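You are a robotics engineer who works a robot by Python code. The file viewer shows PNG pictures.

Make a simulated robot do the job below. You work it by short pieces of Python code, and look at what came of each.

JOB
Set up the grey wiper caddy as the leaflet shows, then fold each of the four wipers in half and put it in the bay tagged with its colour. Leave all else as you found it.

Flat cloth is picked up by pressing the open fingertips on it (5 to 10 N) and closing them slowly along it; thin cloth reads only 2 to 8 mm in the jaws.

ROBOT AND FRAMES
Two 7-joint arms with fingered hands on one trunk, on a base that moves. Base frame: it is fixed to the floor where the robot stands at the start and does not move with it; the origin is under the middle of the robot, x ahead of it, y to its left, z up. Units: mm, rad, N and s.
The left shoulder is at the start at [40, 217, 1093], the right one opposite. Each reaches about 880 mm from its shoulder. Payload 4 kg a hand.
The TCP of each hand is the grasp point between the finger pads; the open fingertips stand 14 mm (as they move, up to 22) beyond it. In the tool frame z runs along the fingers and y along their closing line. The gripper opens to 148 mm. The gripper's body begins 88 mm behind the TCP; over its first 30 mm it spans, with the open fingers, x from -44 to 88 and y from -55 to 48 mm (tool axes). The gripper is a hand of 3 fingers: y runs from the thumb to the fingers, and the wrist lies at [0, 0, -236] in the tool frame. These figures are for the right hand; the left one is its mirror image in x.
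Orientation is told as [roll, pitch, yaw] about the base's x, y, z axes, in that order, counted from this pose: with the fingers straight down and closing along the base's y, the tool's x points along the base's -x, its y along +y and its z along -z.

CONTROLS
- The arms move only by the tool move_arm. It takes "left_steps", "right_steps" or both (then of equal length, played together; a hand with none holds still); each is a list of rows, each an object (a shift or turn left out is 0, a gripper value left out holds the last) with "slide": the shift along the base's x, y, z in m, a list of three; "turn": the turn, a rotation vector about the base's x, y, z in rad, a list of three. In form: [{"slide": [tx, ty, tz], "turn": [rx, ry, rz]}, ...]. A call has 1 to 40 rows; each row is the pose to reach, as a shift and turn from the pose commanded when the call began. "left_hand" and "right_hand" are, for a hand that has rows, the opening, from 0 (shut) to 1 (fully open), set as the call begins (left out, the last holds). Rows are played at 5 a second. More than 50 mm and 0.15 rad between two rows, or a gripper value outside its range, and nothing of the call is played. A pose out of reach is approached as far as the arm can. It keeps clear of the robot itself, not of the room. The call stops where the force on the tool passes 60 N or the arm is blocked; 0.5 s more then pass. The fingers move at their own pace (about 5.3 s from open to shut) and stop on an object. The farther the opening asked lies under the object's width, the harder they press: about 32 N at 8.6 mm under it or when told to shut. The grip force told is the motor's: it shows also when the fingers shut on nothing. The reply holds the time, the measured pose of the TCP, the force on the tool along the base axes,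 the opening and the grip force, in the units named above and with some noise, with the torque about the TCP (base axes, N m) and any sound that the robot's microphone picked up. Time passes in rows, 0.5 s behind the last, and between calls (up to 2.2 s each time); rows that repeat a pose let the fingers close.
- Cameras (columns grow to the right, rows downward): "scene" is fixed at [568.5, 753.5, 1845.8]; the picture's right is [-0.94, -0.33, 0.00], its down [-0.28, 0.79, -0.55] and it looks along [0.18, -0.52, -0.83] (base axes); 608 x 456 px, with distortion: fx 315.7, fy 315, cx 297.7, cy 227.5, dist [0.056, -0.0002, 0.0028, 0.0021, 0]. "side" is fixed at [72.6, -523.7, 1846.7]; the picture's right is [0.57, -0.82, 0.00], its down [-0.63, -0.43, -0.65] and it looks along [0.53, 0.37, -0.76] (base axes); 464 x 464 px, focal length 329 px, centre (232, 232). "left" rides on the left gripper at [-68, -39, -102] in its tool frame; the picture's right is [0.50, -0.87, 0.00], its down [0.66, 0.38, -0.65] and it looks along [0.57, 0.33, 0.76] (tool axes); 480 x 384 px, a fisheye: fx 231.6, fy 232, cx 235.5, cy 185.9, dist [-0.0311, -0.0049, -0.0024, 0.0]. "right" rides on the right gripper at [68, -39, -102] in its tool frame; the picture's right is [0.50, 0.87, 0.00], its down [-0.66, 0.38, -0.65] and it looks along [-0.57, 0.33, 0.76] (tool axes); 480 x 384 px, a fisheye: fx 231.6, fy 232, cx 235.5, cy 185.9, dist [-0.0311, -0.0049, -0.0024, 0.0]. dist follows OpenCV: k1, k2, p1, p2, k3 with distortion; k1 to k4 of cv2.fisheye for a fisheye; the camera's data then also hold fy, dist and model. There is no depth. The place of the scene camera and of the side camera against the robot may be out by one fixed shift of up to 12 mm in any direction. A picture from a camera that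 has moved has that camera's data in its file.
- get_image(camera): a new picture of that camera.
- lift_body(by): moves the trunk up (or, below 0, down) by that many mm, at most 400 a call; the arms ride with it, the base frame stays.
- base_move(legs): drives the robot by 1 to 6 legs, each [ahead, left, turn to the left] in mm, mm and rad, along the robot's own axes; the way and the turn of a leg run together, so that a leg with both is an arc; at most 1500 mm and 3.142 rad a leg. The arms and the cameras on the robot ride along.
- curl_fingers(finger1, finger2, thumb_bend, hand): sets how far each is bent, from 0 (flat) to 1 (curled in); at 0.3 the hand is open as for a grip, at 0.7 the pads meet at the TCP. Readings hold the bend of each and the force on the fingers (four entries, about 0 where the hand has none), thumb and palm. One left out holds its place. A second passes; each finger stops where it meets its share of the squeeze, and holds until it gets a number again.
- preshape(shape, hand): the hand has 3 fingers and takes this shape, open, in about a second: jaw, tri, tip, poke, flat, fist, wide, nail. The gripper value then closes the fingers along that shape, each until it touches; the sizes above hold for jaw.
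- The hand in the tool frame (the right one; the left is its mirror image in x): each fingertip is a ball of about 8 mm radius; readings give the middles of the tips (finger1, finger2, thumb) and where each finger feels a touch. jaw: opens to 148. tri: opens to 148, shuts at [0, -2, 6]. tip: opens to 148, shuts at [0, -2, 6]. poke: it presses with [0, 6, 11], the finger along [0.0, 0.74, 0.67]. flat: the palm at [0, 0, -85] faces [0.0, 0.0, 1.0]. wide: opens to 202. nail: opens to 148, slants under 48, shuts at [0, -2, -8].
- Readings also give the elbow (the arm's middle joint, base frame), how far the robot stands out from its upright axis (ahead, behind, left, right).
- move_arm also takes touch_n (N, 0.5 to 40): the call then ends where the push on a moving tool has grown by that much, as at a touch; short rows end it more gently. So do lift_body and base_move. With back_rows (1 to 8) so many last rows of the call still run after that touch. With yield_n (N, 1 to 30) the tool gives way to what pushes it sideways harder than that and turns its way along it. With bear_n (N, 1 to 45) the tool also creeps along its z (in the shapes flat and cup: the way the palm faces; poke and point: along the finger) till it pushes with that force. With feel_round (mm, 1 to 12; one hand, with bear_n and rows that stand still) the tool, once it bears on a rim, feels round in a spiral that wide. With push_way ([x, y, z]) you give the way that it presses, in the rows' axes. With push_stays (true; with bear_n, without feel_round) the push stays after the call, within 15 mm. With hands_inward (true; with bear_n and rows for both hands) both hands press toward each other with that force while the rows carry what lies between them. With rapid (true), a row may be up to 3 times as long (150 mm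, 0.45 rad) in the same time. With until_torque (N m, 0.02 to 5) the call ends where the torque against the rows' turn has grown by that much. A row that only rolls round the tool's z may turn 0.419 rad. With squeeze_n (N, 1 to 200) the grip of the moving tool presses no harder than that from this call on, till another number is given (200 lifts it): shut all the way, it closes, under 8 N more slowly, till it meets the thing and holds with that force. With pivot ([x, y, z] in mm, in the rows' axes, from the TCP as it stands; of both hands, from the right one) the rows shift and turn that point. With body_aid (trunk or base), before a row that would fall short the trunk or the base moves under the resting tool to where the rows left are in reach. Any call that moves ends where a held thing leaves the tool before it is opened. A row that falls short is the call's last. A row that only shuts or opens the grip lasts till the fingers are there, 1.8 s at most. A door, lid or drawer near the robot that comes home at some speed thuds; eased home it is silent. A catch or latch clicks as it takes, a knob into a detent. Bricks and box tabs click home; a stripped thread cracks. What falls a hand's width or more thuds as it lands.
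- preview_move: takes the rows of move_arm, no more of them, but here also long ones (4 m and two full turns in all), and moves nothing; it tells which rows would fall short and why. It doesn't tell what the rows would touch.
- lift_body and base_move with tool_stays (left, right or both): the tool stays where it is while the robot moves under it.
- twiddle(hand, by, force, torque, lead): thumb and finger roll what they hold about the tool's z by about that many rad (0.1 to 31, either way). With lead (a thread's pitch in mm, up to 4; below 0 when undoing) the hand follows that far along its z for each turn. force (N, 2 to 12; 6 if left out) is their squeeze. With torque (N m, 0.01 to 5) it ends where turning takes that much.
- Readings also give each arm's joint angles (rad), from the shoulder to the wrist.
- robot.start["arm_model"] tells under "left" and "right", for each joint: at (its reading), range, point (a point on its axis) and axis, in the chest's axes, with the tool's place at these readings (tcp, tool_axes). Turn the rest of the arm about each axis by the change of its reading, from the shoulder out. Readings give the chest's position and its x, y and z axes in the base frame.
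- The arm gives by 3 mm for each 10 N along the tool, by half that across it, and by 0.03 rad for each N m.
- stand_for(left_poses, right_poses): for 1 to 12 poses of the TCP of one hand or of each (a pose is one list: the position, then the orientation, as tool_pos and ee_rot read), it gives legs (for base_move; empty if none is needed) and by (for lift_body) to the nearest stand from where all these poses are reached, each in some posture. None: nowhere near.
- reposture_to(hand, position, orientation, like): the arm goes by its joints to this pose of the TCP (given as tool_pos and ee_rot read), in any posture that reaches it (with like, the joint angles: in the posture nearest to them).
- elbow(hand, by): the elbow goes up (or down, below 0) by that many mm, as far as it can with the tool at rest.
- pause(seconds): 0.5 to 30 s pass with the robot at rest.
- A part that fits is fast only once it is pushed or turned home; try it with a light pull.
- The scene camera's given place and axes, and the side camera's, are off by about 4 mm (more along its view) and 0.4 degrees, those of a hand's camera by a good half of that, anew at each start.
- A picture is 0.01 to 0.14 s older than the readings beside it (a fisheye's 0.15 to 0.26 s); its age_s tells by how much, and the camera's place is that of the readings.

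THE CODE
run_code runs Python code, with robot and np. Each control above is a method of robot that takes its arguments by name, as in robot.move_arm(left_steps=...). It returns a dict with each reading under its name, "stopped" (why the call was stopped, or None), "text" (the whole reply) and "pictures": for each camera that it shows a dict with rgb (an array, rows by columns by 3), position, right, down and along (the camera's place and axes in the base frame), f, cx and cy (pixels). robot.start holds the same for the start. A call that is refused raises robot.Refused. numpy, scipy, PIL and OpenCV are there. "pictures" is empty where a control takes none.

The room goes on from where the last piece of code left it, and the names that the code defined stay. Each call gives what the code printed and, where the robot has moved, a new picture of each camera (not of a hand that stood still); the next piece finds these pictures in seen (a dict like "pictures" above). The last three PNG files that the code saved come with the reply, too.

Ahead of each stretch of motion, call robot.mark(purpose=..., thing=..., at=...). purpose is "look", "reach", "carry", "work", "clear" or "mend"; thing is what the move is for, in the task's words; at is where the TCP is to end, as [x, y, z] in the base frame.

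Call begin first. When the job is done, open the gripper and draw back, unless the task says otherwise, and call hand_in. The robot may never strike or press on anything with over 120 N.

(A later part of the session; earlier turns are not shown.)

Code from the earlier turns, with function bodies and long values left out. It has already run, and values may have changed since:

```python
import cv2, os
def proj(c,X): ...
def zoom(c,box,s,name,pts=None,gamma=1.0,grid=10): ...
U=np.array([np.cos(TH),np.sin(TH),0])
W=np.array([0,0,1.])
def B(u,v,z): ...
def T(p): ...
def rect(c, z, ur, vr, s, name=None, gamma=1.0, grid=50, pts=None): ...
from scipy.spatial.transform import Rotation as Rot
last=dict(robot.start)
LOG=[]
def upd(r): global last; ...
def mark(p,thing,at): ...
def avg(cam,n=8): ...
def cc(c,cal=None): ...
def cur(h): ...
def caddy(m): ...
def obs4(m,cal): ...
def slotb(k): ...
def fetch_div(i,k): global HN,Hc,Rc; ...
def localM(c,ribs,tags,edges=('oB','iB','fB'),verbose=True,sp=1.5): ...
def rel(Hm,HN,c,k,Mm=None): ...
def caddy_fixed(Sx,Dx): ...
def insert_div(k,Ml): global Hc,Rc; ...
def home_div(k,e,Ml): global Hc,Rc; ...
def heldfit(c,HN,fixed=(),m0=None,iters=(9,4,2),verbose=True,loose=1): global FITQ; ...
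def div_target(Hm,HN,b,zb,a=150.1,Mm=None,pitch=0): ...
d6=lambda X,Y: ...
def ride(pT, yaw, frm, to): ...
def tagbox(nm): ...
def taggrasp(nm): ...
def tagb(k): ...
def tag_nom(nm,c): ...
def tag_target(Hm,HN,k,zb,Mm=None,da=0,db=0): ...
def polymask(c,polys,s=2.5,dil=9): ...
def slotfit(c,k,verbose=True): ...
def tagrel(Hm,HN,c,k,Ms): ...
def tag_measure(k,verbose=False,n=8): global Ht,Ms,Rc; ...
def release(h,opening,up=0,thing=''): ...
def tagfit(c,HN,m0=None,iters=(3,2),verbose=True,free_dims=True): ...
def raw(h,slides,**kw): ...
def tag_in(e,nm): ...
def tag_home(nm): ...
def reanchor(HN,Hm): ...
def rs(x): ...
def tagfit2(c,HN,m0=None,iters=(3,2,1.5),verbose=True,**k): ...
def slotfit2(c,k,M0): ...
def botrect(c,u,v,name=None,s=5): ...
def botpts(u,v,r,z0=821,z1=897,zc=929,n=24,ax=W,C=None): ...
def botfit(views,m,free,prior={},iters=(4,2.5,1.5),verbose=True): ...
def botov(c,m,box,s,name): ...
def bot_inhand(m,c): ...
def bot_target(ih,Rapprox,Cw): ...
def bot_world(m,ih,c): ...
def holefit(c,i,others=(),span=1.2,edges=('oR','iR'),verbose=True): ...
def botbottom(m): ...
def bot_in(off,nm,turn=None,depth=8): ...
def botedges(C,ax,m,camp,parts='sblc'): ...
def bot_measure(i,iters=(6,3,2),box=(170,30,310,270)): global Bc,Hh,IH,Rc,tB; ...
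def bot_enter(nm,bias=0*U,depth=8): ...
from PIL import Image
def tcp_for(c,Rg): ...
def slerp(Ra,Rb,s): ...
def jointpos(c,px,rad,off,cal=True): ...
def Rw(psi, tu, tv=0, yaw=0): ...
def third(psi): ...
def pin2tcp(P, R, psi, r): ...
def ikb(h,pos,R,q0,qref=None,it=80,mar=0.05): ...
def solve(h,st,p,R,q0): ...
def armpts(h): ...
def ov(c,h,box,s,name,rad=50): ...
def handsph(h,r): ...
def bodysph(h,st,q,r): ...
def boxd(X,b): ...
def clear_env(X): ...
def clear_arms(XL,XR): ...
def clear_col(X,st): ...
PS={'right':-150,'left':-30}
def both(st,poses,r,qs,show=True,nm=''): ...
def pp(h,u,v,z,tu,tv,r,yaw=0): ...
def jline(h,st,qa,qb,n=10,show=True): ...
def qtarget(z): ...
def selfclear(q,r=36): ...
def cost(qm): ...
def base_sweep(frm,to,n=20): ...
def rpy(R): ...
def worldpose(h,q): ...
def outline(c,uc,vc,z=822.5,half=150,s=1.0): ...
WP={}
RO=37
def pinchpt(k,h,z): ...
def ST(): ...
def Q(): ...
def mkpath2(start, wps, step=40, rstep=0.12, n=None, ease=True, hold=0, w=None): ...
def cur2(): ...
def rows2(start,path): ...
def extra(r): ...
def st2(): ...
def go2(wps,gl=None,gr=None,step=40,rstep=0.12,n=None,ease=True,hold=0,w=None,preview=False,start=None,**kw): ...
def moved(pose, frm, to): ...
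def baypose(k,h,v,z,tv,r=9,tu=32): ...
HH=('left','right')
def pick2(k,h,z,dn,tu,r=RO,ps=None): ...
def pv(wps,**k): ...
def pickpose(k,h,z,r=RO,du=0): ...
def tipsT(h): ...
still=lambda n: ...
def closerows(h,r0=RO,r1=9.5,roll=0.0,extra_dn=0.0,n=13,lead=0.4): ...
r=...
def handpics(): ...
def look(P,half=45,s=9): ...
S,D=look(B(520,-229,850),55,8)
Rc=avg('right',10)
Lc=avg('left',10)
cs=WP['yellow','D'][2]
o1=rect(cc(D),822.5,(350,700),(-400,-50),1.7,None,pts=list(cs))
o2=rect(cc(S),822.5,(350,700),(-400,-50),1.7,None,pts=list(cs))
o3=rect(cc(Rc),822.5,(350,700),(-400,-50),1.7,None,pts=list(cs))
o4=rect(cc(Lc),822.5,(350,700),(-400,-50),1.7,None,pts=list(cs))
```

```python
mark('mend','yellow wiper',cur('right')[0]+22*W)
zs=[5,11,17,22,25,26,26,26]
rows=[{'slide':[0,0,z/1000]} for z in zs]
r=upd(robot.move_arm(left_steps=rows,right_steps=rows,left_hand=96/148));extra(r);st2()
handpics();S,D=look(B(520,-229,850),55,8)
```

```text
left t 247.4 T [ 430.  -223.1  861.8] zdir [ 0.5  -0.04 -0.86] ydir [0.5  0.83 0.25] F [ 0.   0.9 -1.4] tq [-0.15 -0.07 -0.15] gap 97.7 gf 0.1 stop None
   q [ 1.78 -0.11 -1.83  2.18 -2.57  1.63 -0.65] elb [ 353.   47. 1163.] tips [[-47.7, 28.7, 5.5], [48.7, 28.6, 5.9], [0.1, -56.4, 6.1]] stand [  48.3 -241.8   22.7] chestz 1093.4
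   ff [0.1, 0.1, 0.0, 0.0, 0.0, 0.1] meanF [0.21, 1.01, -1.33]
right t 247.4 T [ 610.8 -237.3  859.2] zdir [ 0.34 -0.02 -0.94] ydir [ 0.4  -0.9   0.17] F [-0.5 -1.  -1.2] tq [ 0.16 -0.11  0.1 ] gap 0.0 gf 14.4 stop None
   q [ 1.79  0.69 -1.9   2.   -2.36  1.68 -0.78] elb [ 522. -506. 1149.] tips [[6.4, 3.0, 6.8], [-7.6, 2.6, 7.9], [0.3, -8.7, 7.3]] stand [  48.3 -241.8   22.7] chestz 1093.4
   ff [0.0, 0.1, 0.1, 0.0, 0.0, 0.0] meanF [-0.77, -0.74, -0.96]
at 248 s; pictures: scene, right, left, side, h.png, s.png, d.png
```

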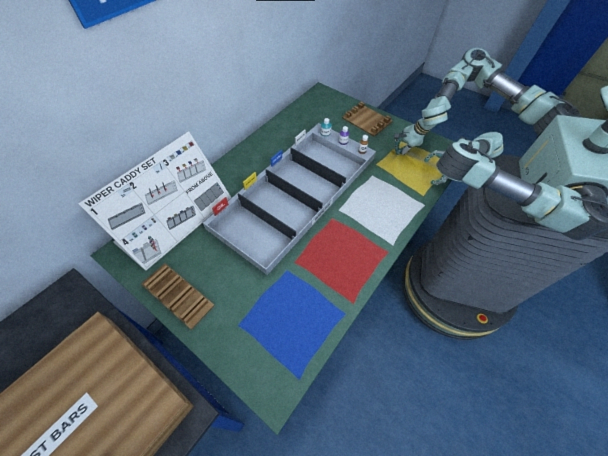

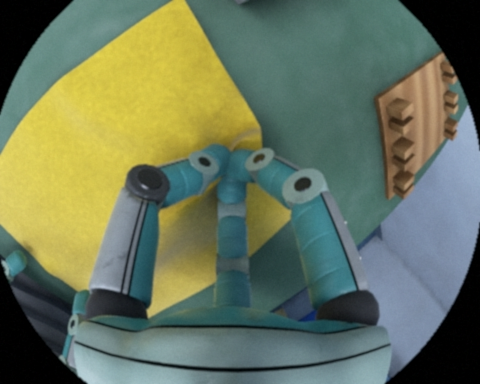

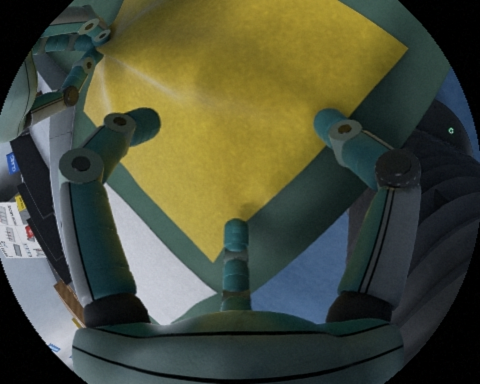

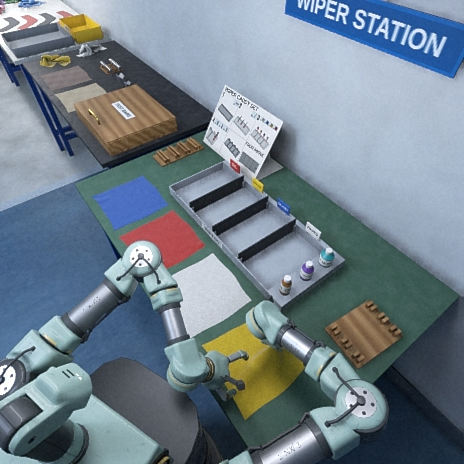

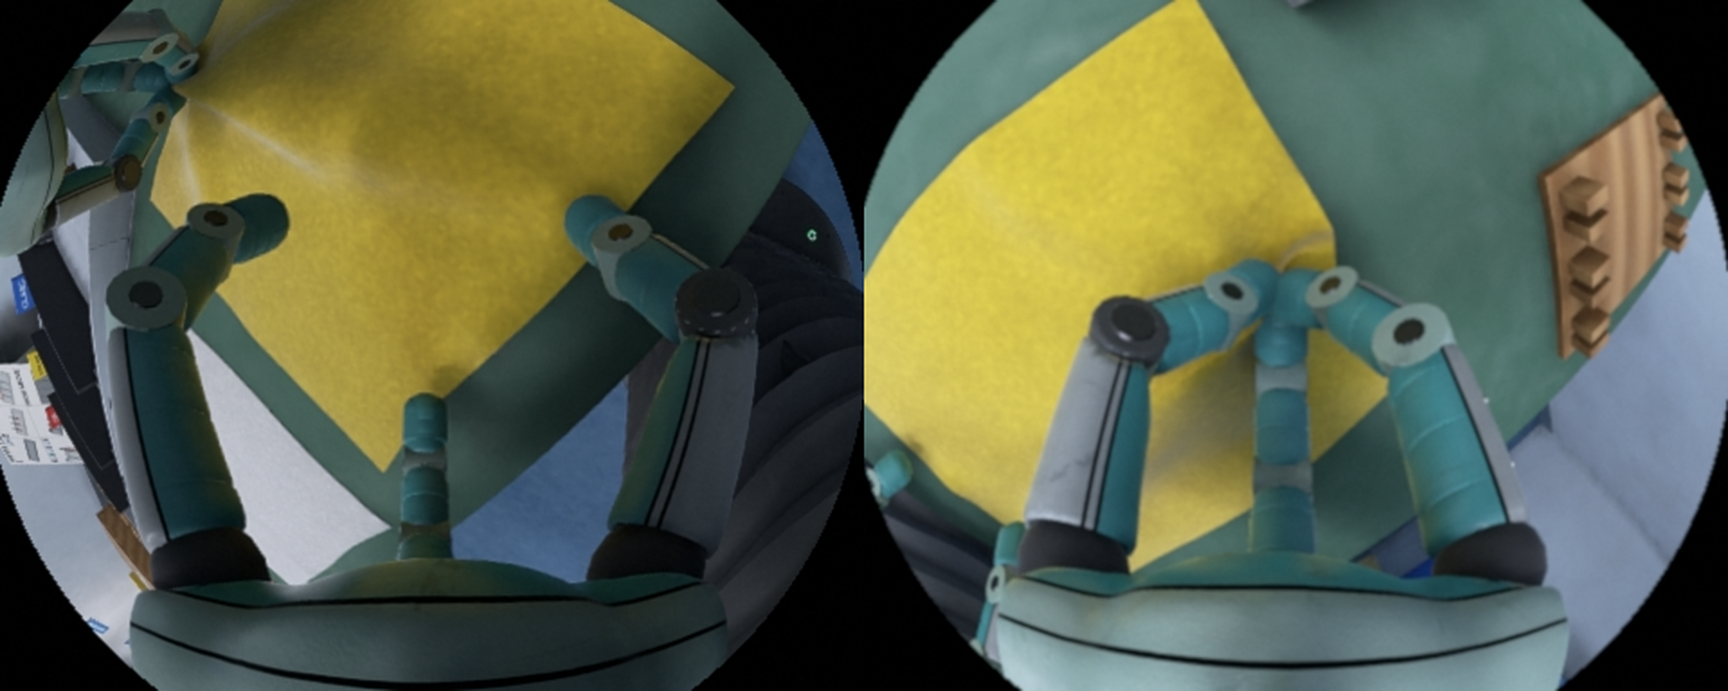

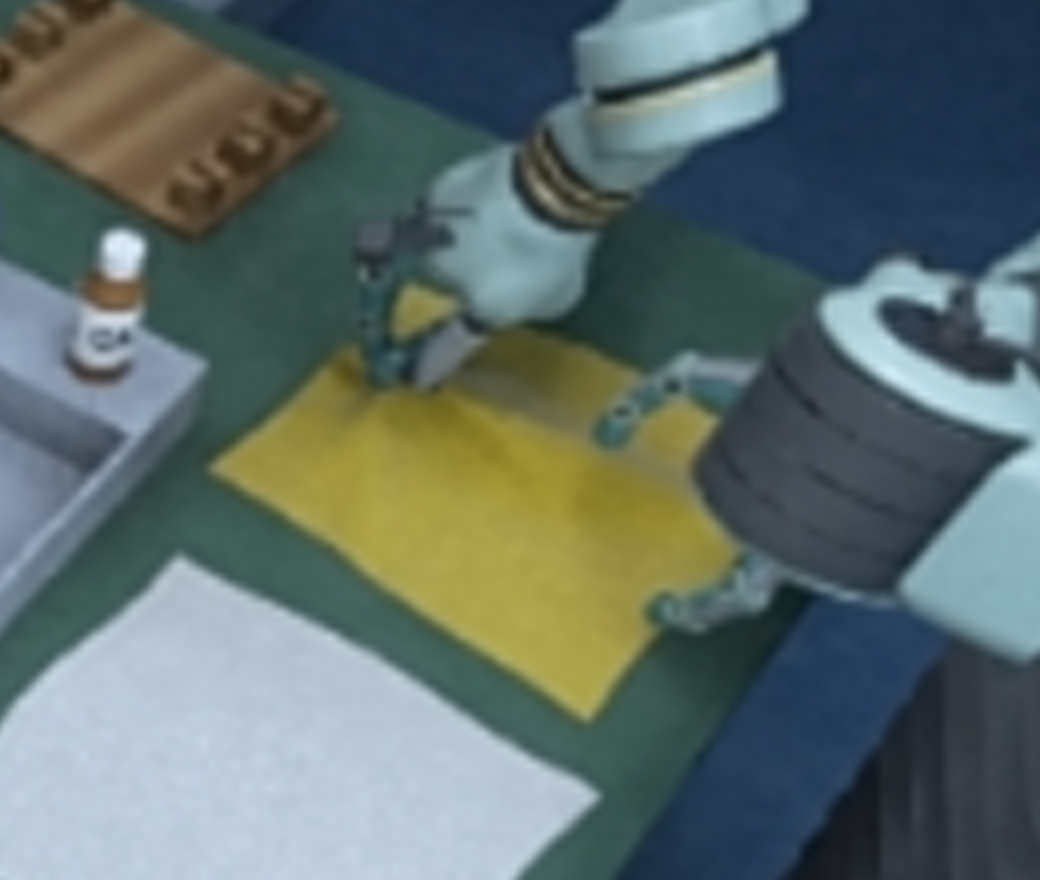

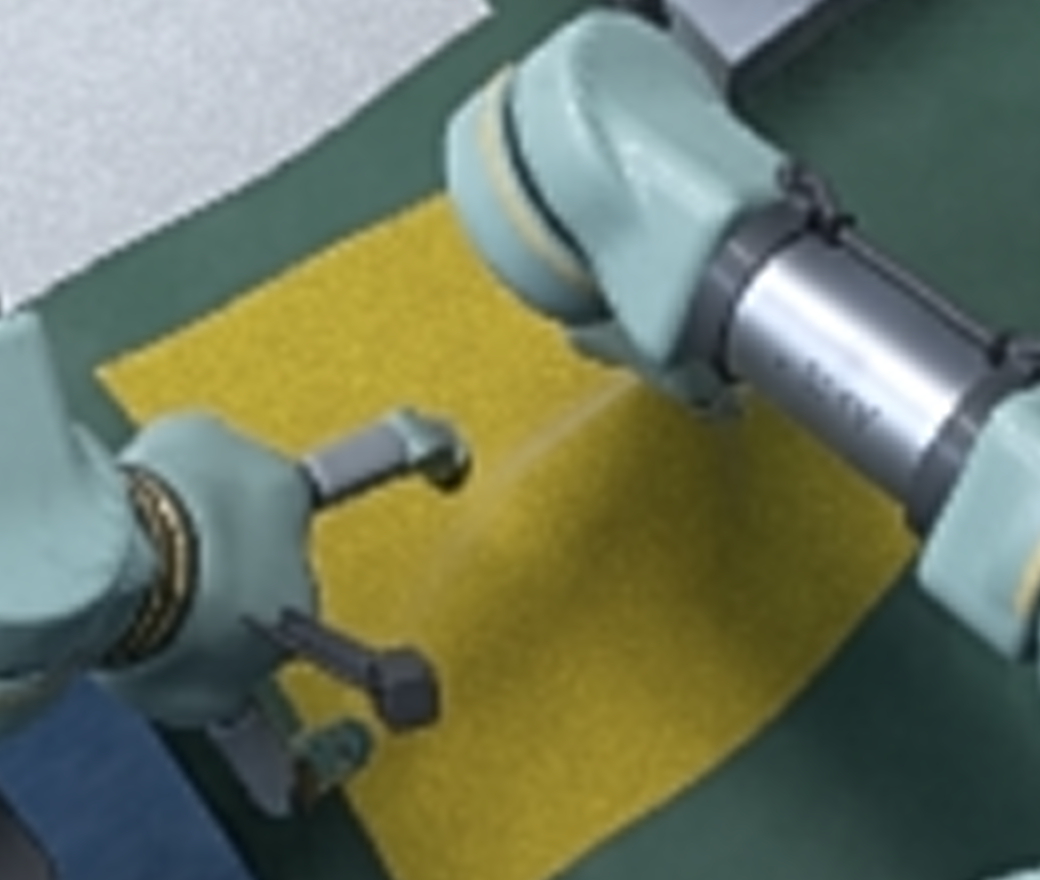

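```python
Rc=avg('right',6);Lc=avg('left',6)
def quad(S,D,Rc,Lc,ur,vr,z=822.5,s=1.7,pts=None,name='b.png'):
    o=[rect(cc(c),z,ur,vr,s,None,pts=pts) for c in (D,S,Rc,Lc)]
    Image.fromarray(np.vstack([np.hstack(o[:2]),np.hstack(o[2:])])).save(name)
quad(S,D,Rc,Lc,(350,700),(-400,-50),pts=list(cs))
zoom(Rc,(130,80,330,260),5,'a.png',grid=0)
for h in HH: print(h,tipsT(h).tolist())
```

```text
left [[480.9, -226.0, 884.9], [412.9, -172.5, 842.4], [404.8, -270.1, 842.5]]
right [[619.7, -237.4, 855.1], [608.1, -243.2, 849.8], [610.0, -229.6, 850.8]]
at 248 s; pictures: b.png, a.png
```

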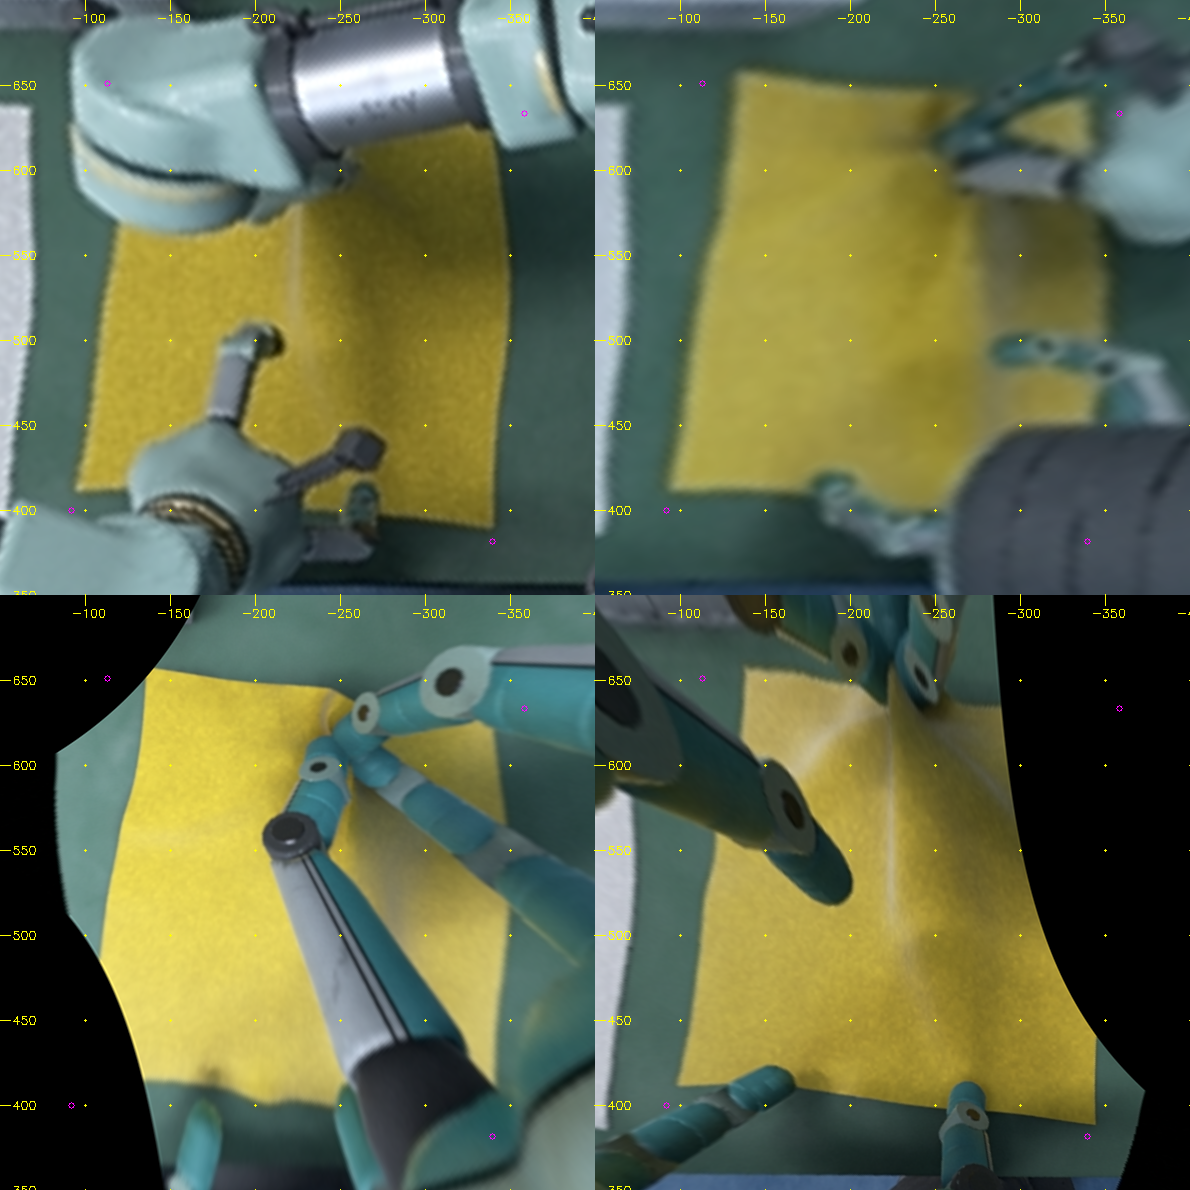

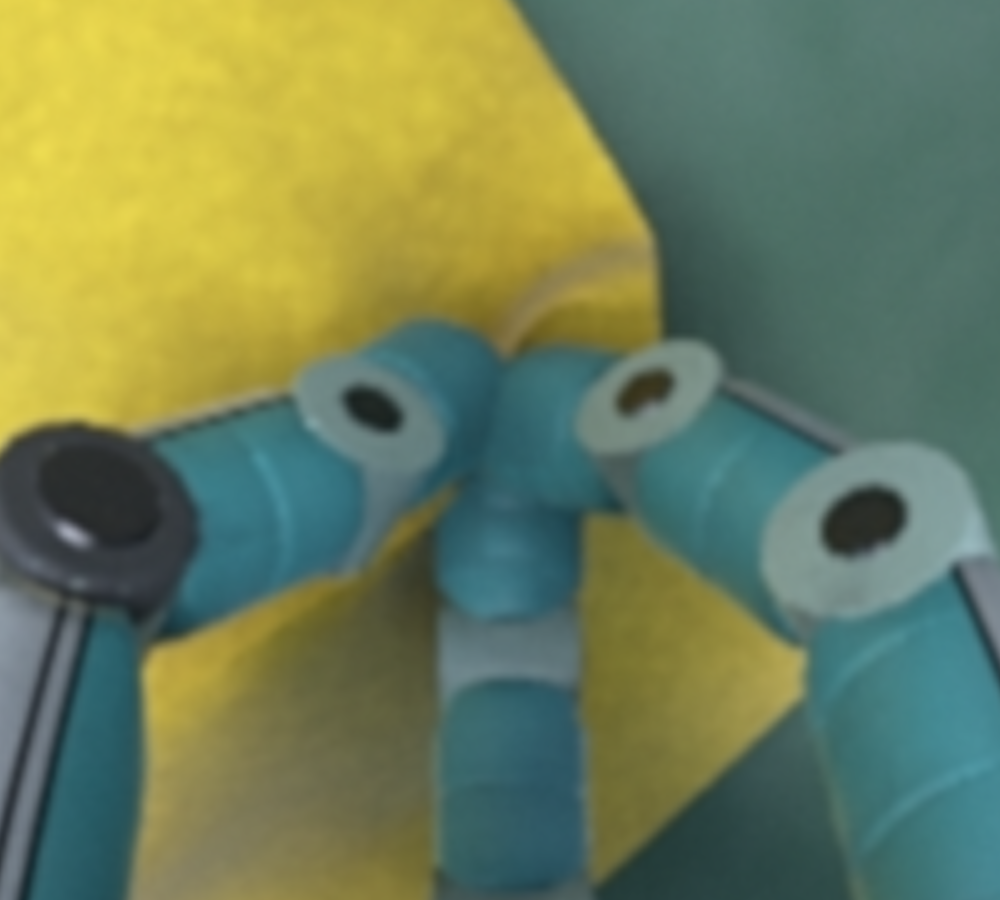

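```python
pl=None
for l in LOG:
    if 'right_finger_gap' not in l: continue
    if pl is not None and (abs(l['right_finger_gap']-pl['right_finger_gap'])>4 or abs(l['left_finger_gap']-pl['left_finger_gap'])>4):
        print('t %.1f dt %.1f R %.1f->%.1f gf %.1f L %.1f->%.1f'%(l['clock'],l['clock']-pl['clock'],pl['right_finger_gap'],l['right_finger_gap'],l['right_finger_force'],pl['left_finger_gap'],l['left_finger_gap']),l['right_bend'])
    pl=l
```

```text
t 7.4 dt 4.8 R 148.0->40.0 gf 0.0 L 148.0->148.0 [0.59, 0.59, 0.59]
t 11.2 dt 2.2 R 40.0->8.1 gf 32.0 L 148.0->148.0 [0.71, 0.71, 0.67]
t 30.8 dt 1.3 R 8.5->36.3 gf 0.2 L 148.0->148.0 [0.61, 0.6, 0.6]
t 38.5 dt 2.2 R 36.6->6.3 gf 32.0 L 148.0->148.0 [0.71, 0.71, 0.67]
t 50.0 dt 1.3 R 6.7->36.3 gf 0.1 L 148.0->148.0 [0.6, 0.6, 0.6]
t 56.9 dt 2.3 R 36.6->5.9 gf 32.0 L 148.0->148.0 [0.71, 0.71, 0.67]
t 73.6 dt 2.6 R 6.3->30.0 gf 0.0 L 148.0->148.0 [0.62, 0.61, 0.62]
t 88.3 dt 1.9 R 29.6->5.9 gf 32.1 L 148.0->148.0 [0.71, 0.71, 0.67]
t 98.9 dt 1.1 R 6.3->28.5 gf 0.1 L 148.0->148.0 [0.63, 0.63, 0.62]
t 104.6 dt 1.9 R 28.1->7.8 gf 32.3 L 148.0->148.0 [0.71, 0.71, 0.67]
t 118.0 dt 1.2 R 8.1->28.1 gf 0.0 L 148.0->148.0 [0.63, 0.63, 0.63]
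t 127.8 dt 1.8 R 27.4->6.7 gf 32.1 L 148.0->148.0 [0.71, 0.71, 0.68]
t 136.7 dt 1.4 R 6.7->27.8 gf 0.1 L 148.0->148.0 [0.63, 0.63, 0.62]
t 141.4 dt 1.8 R 27.8->7.0 gf 32.1 L 148.0->148.0 [0.71, 0.71, 0.67]
t 158.8 dt 2.3 R 7.0->31.1 gf 0.0 L 148.0->148.0 [0.62, 0.6, 0.61]
t 166.5 dt 5.2 R 30.7->69.9 gf 0.1 L 148.0->148.0 [0.51, 0.51, 0.51]
t 169.6 dt 1.7 R 69.9->43.7 gf 22.1 L 148.0->148.0 [0.58, 0.61, 0.58]
t 184.5 dt 1.3 R 44.4->67.7 gf 0.0 L 148.0->148.0 [0.52, 0.51, 0.52]
t 192.8 dt 1.9 R 67.7->41.1 gf 16.3 L 148.0->148.0 [0.58, 0.6, 0.6]
t 203.6 dt 1.3 R 42.2->55.9 gf 0.1 L 148.0->148.0 [0.55, 0.55, 0.55]
t 212.8 dt 1.8 R 56.2->34.4 gf 7.9 L 148.0->148.0 [0.61, 0.61, 0.61]
t 226.5 dt 5.0 R 34.0->57.7 gf 0.0 L 148.0->58.8 [0.55, 0.55, 0.55]
t 245.7 dt 3.2 R 58.1->0.0 gf 32.5 L 57.7->0.0 [0.7, 0.7, 0.7]
t 247.4 dt 1.7 R 0.0->0.0 gf 14.4 L 0.0->97.7 [0.7, 0.69, 0.7]
at 248 s; pictures: none, as the robot has not moved
```

```python
def pinpose(h,u,v,z,tu,r,yaw,roll=0):
    R=Rot.from_rotvec(U*roll).as_matrix()@Rw(PS[h],tu,0,yaw);return pin2tcp(B(u,v,z),R,PS[h],r),R
s0=cur2()
wps=[{'left':pinpose('left',441,-222,835,19,50,-4.8,-0.008),'right':pinpose('right',610,-236.5,848,12,8,-4.5)}]
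print(pv(wps+[{'left':pinpose('left',441,-222,826,19,8,-4.8,-0.008),'right':wps[0]['right']}]))
r=go2(wps,gl=84/148,step=9,rstep=0.05,hold=1)
r=upd(robot.move_arm(left_steps=still(5),bear_n=8,push_way=[0,0,-1]));extra(r);st2()
for h in HH: print(h,tipsT(h).tolist())
```

```text
(4, ['every row is in reach'])
left t 250.3 T [ 462.8 -223.6  849.6] zdir [ 0.33 -0.04 -0.94] ydir [0.54 0.83 0.15] F [ 0.3  0.5 -0.4] tq [-0.1   0.04 -0.06] gap 83.2 gf 0.0 stop None
   q [ 1.73 -0.09 -1.79  1.92 -2.29  1.52 -0.93] elb [ 355.   56. 1146.] tips [[-43.1, 25.6, 6.2], [43.6, 24.9, 4.5], [0.0, -50.7, 6.5]] stand [  48.3 -241.8   22.7] chestz 1093.4
   ff [0.1, 0.0, 0.1, 0.0, 0.0, 0.0] meanF [0.21, 1.01, -1.33]
right t 250.3 T [ 612.6 -236.5  855.1] zdir [ 0.21 -0.02 -0.98] ydir [ 0.42 -0.9   0.1 ] F [-0.7 -0.9 -1.2] tq [ 0.13 -0.15  0.05] gap 0.0 gf 14.4 stop None
   q [ 1.76  0.7  -1.87  1.89 -2.2   1.65 -0.92] elb [ 523. -507. 1143.] tips [[2.8, 0.7, 5.2], [-7.6, 2.6, 7.9], [0.3, -8.7, 7.3]] stand [  48.3 -241.8   22.7] chestz 1093.4
   ff [0.0, 0.0, 0.1, 0.0, 0.0, 0.0] meanF [-0.77, -0.74, -0.96]
left t 251.7 T [ 462.5 -224.1  844.3] zdir [ 0.32 -0.03 -0.95] ydir [0.54 0.83 0.16] F [0.2 0.4 8.4] tq [ 0.28  0.25 -0.01] gap 82.9 gf 0.0 stop None
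   q [ 1.73 -0.1  -1.8   1.91 -2.29  1.52 -0.94] elb [ 355.   53. 1143.] tips [[-43.1, 25.6, 6.2], [41.8, 26.1, 5.0], [0.0, -50.7, 6.5]] stand [  48.4 -241.8   22.7] chestz 1093.4
   ff [0.0, 7.4, 0.1, 0.1, 0.9, 0.1] meanF [-0.02, 0.41, 5.44]
right t 251.7 T [ 612.4 -236.7  854.9] zdir [ 0.21 -0.02 -0.98] ydir [ 0.42 -0.9   0.1 ] F [-0.8 -0.6 -1. ] tq [ 0.09 -0.15  0.04] gap 0.0 gf 14.4 stop None
   q [ 1.76  0.7  -1.87  1.88 -2.2   1.65 -0.92] elb [ 523. -507. 1142.] tips [[2.8, 0.7, 5.2], [-7.6, 2.6, 7.9], [0.3, -8.7, 7.3]] stand [  48.4 -241.8   22.7] chestz 1093.4
   ff [0.0, 0.0, 0.0, 0.0, 0.0, 0.1] meanF [-0.9, -0.33, -1.1]
left [[511.8, -227.4, 854.7], [445.8, -179.2, 831.8], [437.1, -266.2, 830.3]]
right [[616.3, -236.2, 850.4], [608.5, -242.4, 846.1], [610.6, -228.8, 846.9]]
at 252 s; pictures: scene, right, left, side
```

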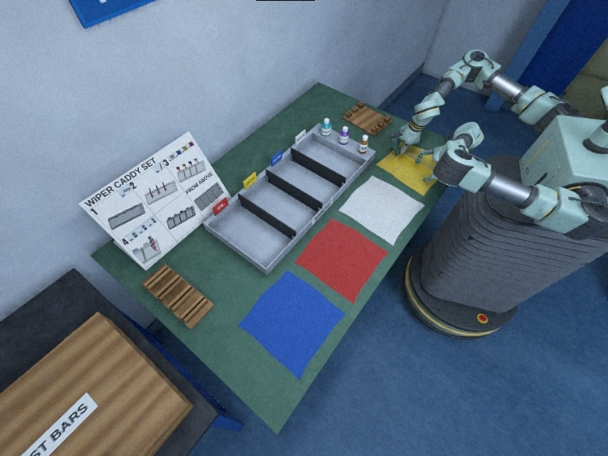

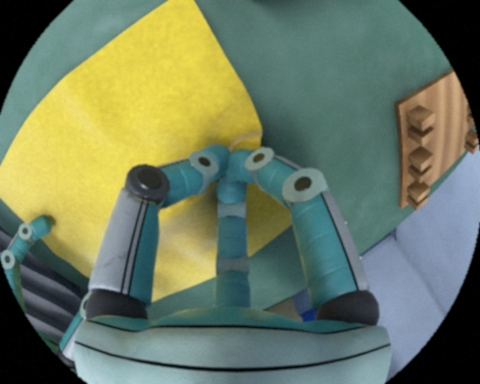

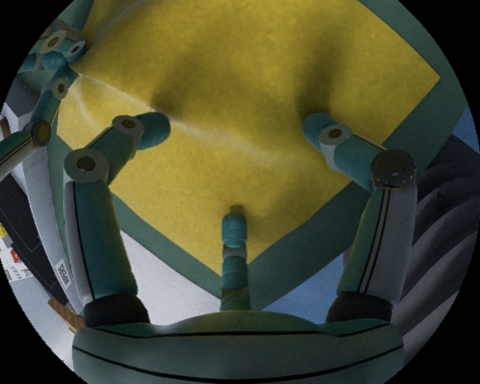

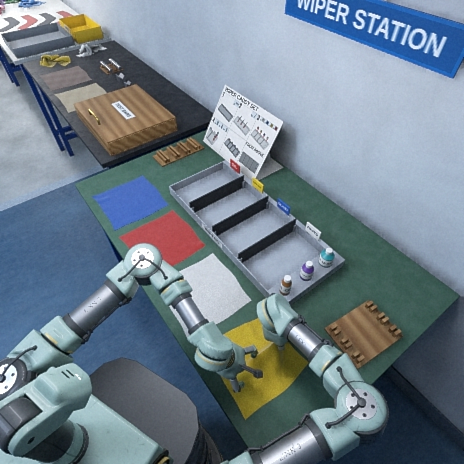

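```python
mark('work','yellow wiper',pinpose('left',441,-222,831,19,8,-4.8)[0])
r=upd(robot.move_arm(left_steps=closerows('left',r0=50,r1=7,roll=0.0048,n=18,lead=1.0),left_hand=0.0));extra(r);st2()
for h in HH: print(h,tipsT(h).tolist())
handpics();S,D=look(B(520,-229,850),55,8)
```

```text
left t 255.9 T [ 443.9 -222.9  836.7] zdir [ 0.33 -0.03 -0.94] ydir [0.54 0.82 0.16] F [ 2.  -0.4  5.7] tq [-0.05 -0.05 -0.11] gap 11.1 gf 32.5 stop None
   q [ 1.72 -0.1  -1.81  1.98 -2.33  1.53 -0.87] elb [ 355.   54. 1141.] tips [[8.5, 2.5, 1.4], [15.2, 9.4, -0.9], [0.0, -7.3, 3.6]] stand [  48.3 -241.7   22.7] chestz 1093.3
   ff [0.0, 0.0, 0.0, 0.0, 0.1, 0.1] meanF [1.45, -2.29, 12.29]
right t 255.9 T [ 612.3 -236.6  854.7] zdir [ 0.21 -0.02 -0.98] ydir [ 0.42 -0.9   0.1 ] F [-2.5 -0.4 -1. ] tq [ 0.08 -0.18  0.04] gap 0.0 gf 14.3 stop None
   q [ 1.76  0.7  -1.87  1.88 -2.2   1.65 -0.92] elb [ 523. -507. 1142.] tips [[2.8, 0.7, 5.2], [-7.6, 2.6, 7.9], [0.3, -8.7, 7.3]] stand [  48.3 -241.7   22.7] chestz 1093.3
   ff [0.1, 0.1, 0.1, 0.0, 0.0, 0.0] meanF [-1.4, 0.02, -1.18]
left [[439.2, -216.1, 833.4], [437.0, -206.5, 834.7], [441.1, -229.0, 832.2]]
right [[616.2, -236.1, 850.2], [608.4, -242.3, 845.9], [610.5, -228.7, 846.7]]
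at 256 s; pictures: scene, left, side, h.png, s.png, d.png
```

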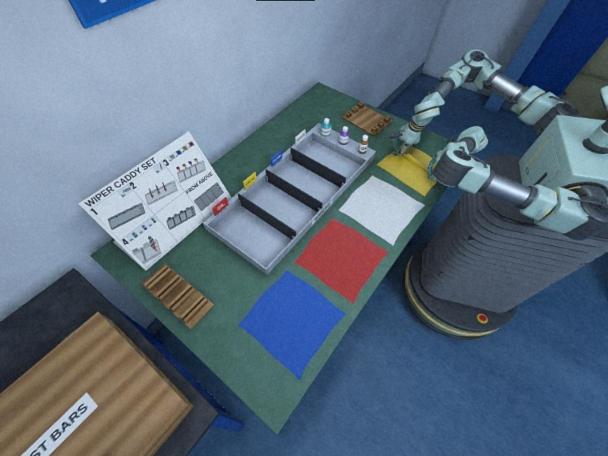

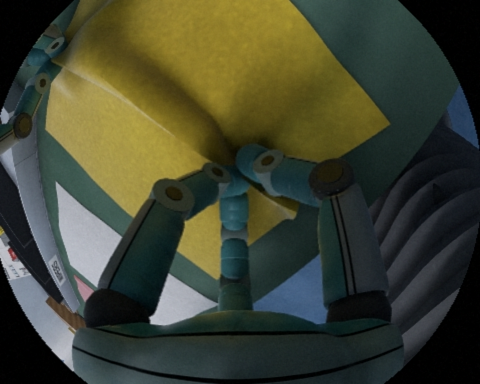

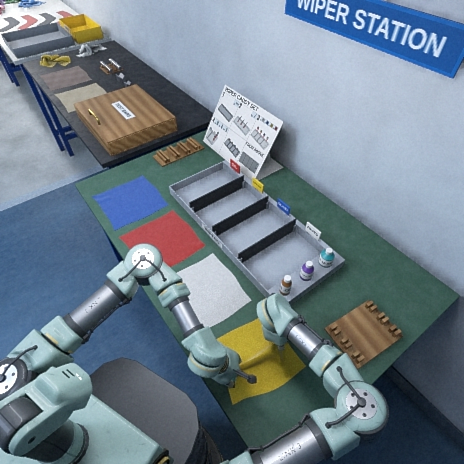

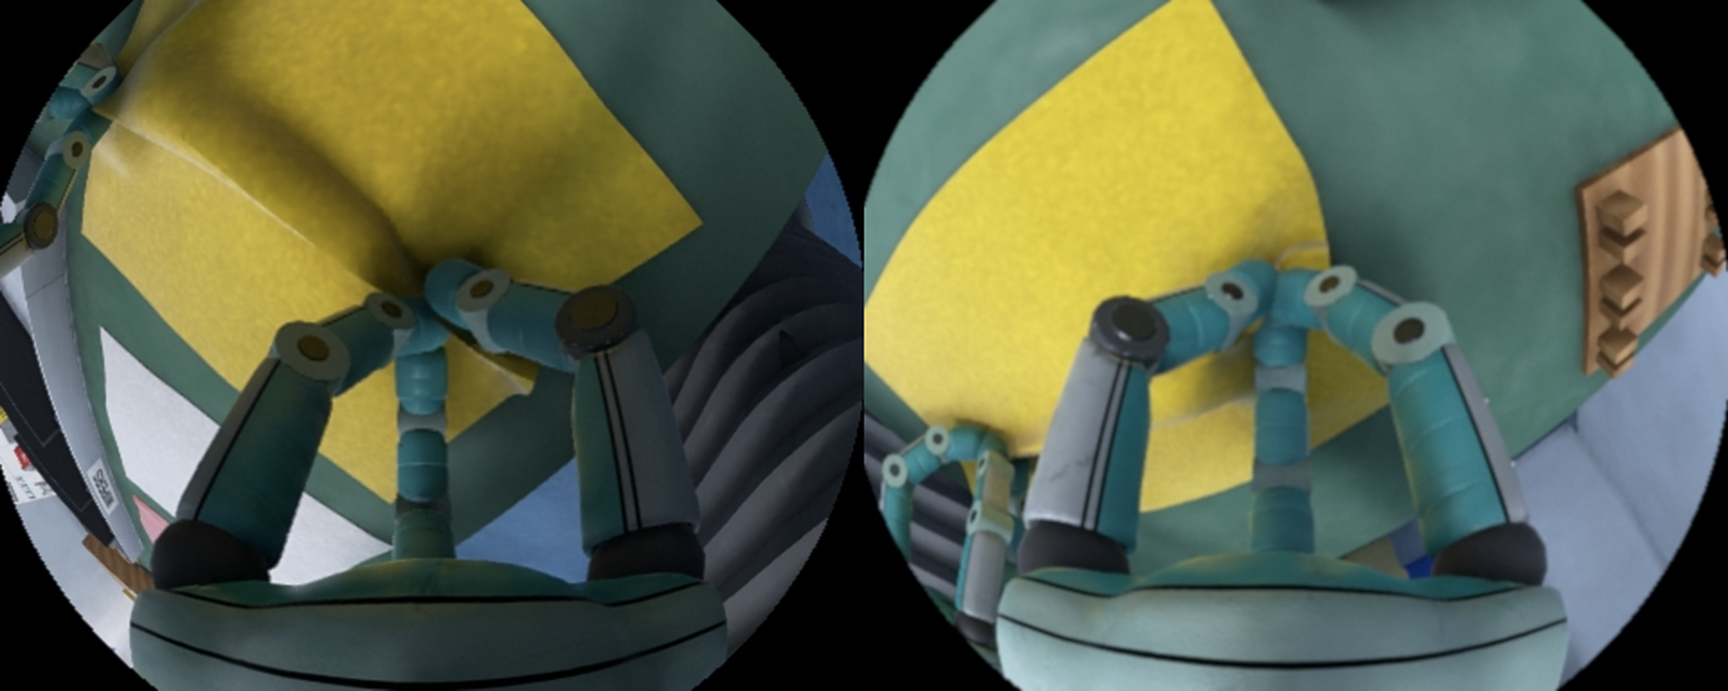

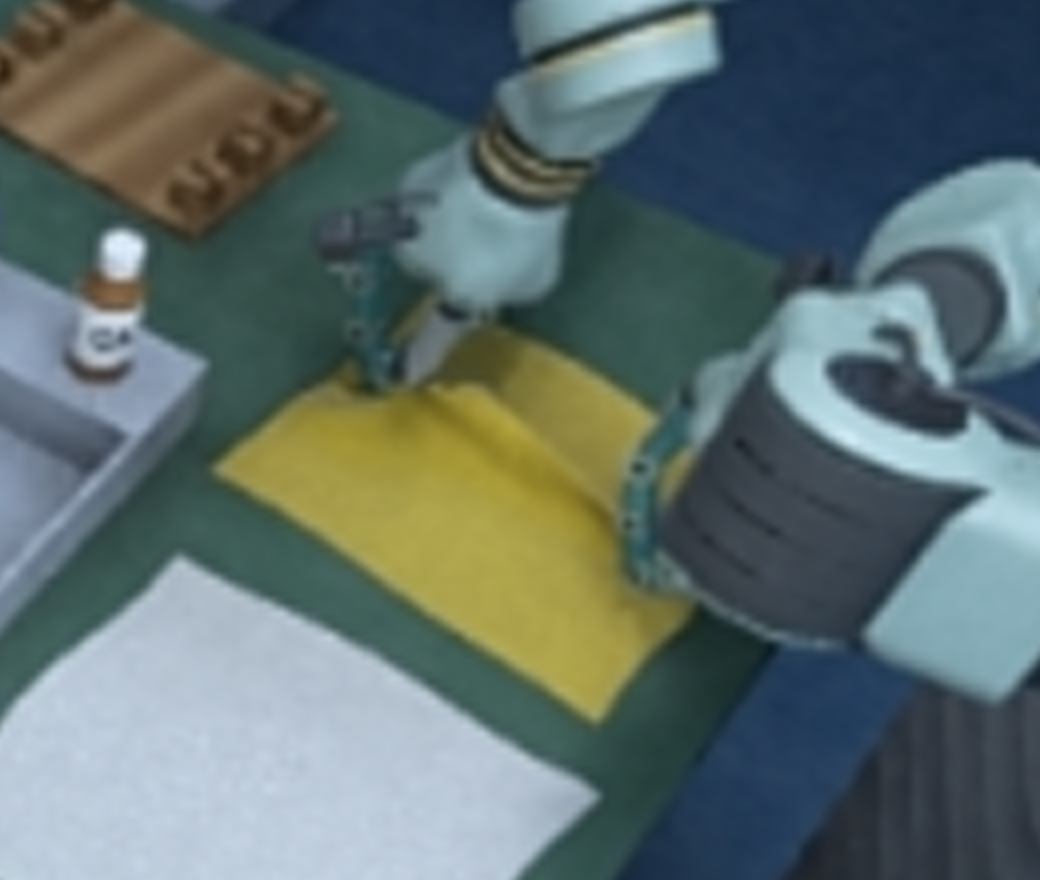

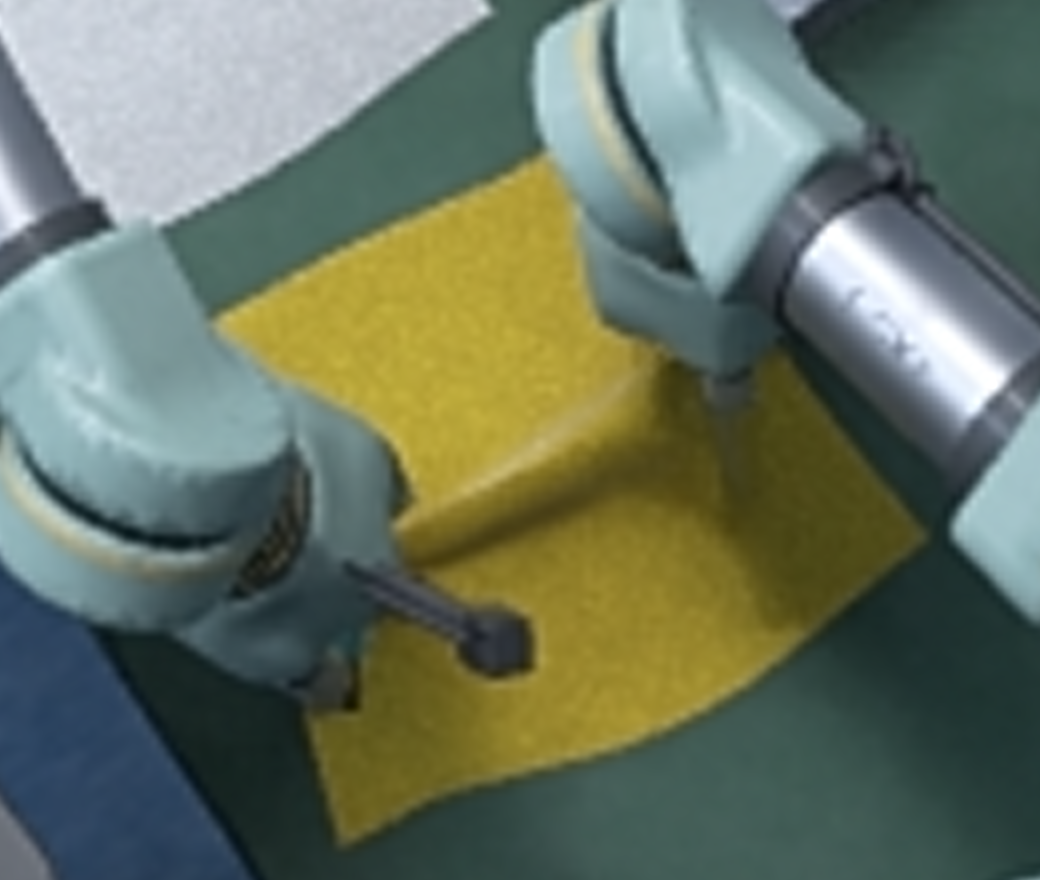

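```python
Rc=avg('right',8);Lc=avg('left',8)
quad(S,D,Rc,Lc,(350,700),(-400,-50),pts=list(cs))
zoom(Lc,(140,90,340,260),5,'a.png',grid=0,gamma=0.65)
zoom(Rc,(0,200,130,310),7,'c.png',grid=0,gamma=0.9)
print(last['left_bend'])
```

```text
[0.75, 0.67, 0.68]
at 256 s; pictures: b.png, a.png, c.png
```

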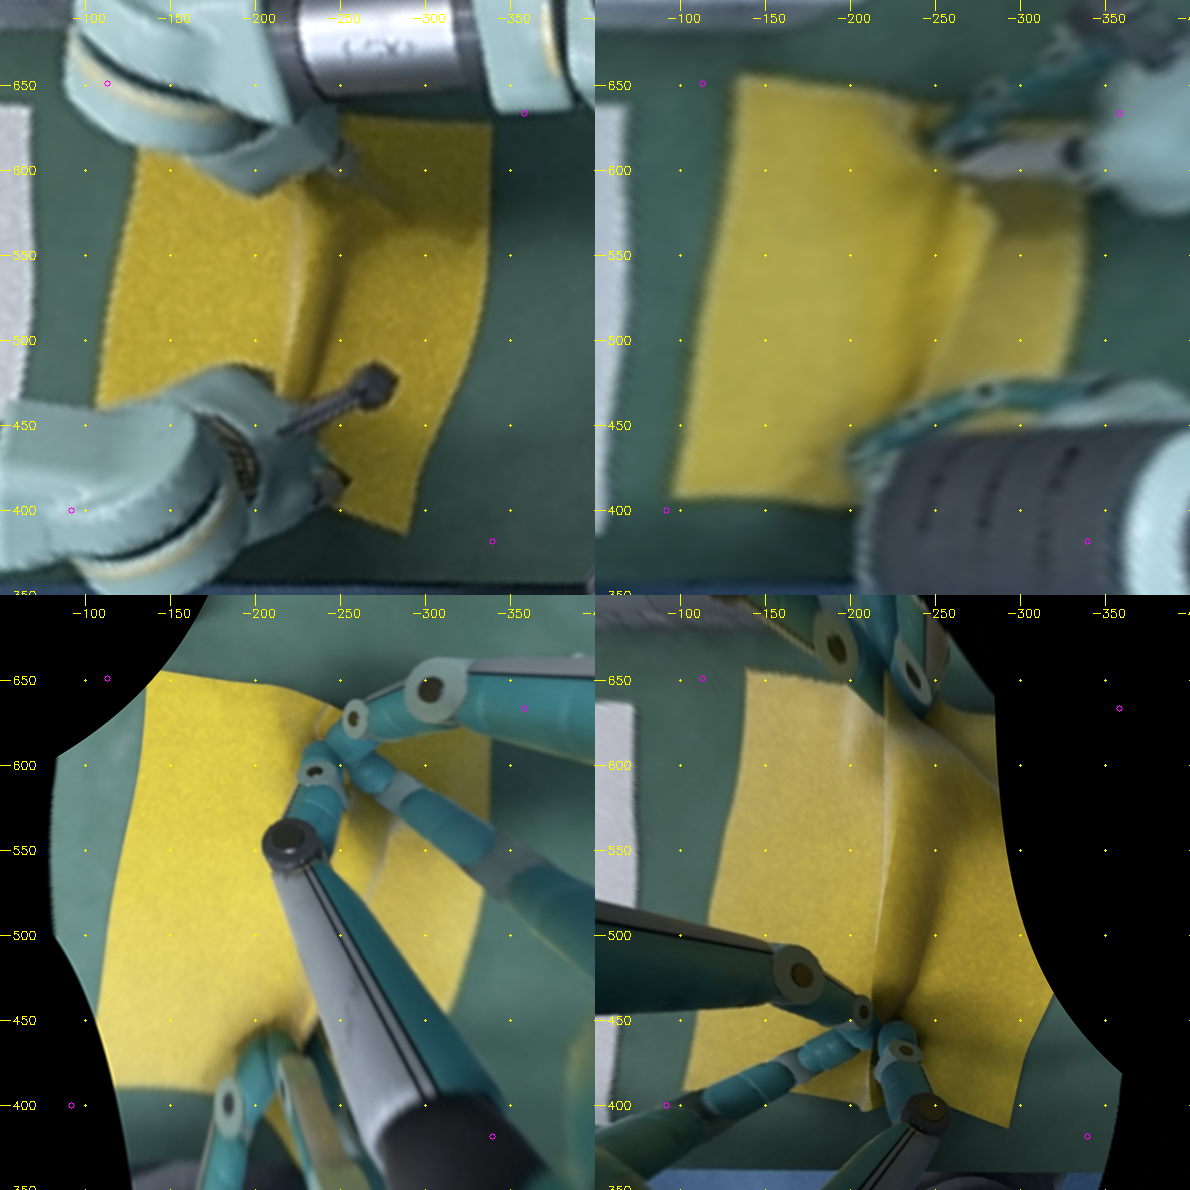

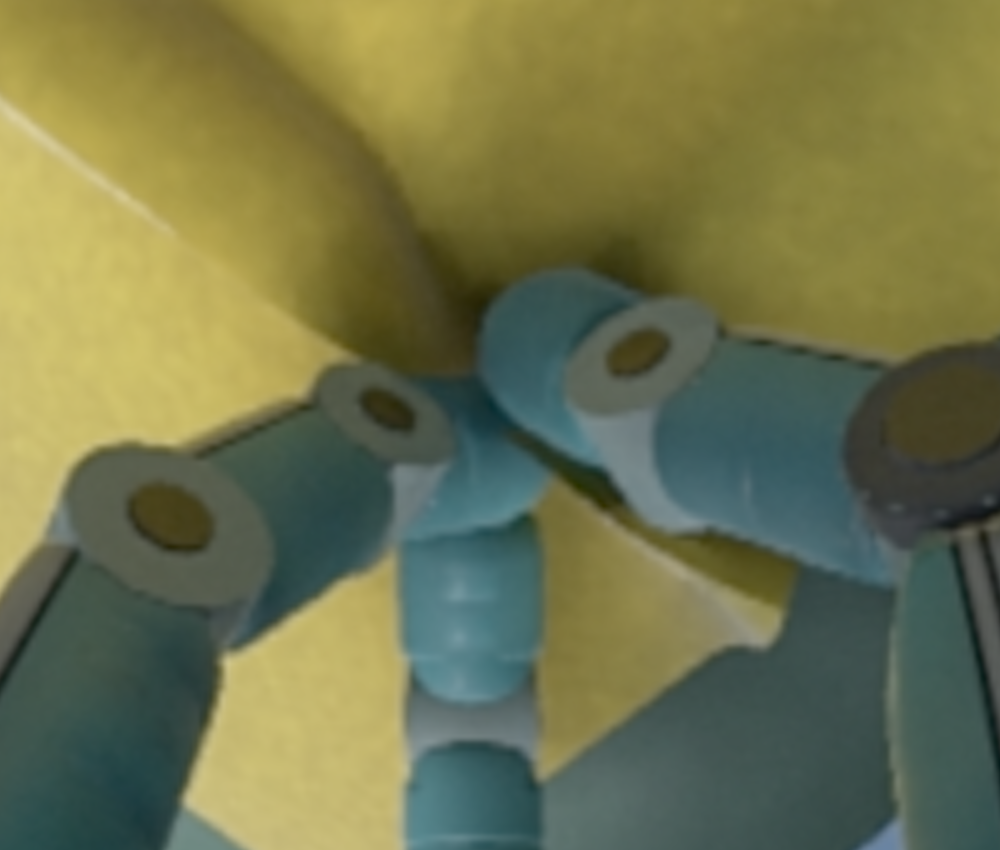

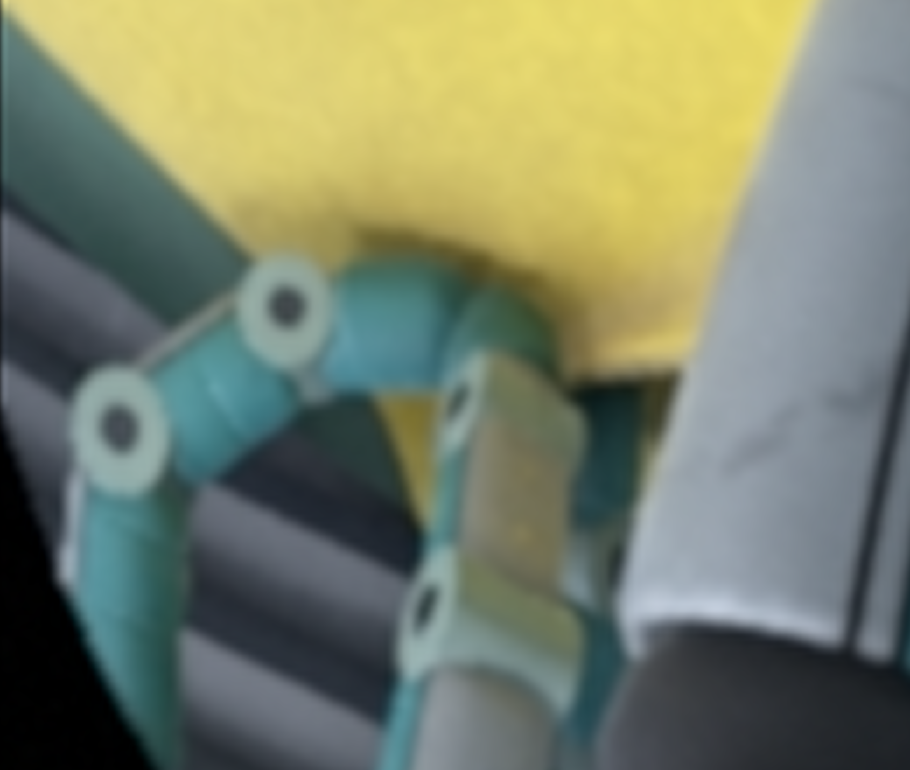

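```python
Rc=avg('right',30);Lc=avg('left',30);D=avg('side',30);S=avg('scene',20)
def enh(c,box,s,name,sig=5,k=6):
    f=c['fl'].astype(np.float32);g=f[...,:2].sum(2);m=((f[...,0]-f[...,2])>18).astype(np.float32)
    m=cv2.erode(m,np.ones((3,3)))
    bl=lambda x,sg:cv2.GaussianBlur(x*m,(0,0),sg)/np.maximum(cv2.GaussianBlur(m,(0,0),sg),1e-3)
    o=128+k*128*(bl(g,1.3)/np.maximum(bl(g,sig),1)-1);o=np.where(m>0,o,0)
    cq=dict(c);cq['fl']=np.dstack([o]*3);zoom(cq,box,s,name,grid=0)
enh(Lc,(20,0,420,300),3.4,'a.png')
enh(Rc,(0,0,320,310),3.4,'b.png')
zoom(D,(190,305,320,420),9,'c.png',grid=0)
```

```text
at 256 s; pictures: a.png, b.png, c.png
```

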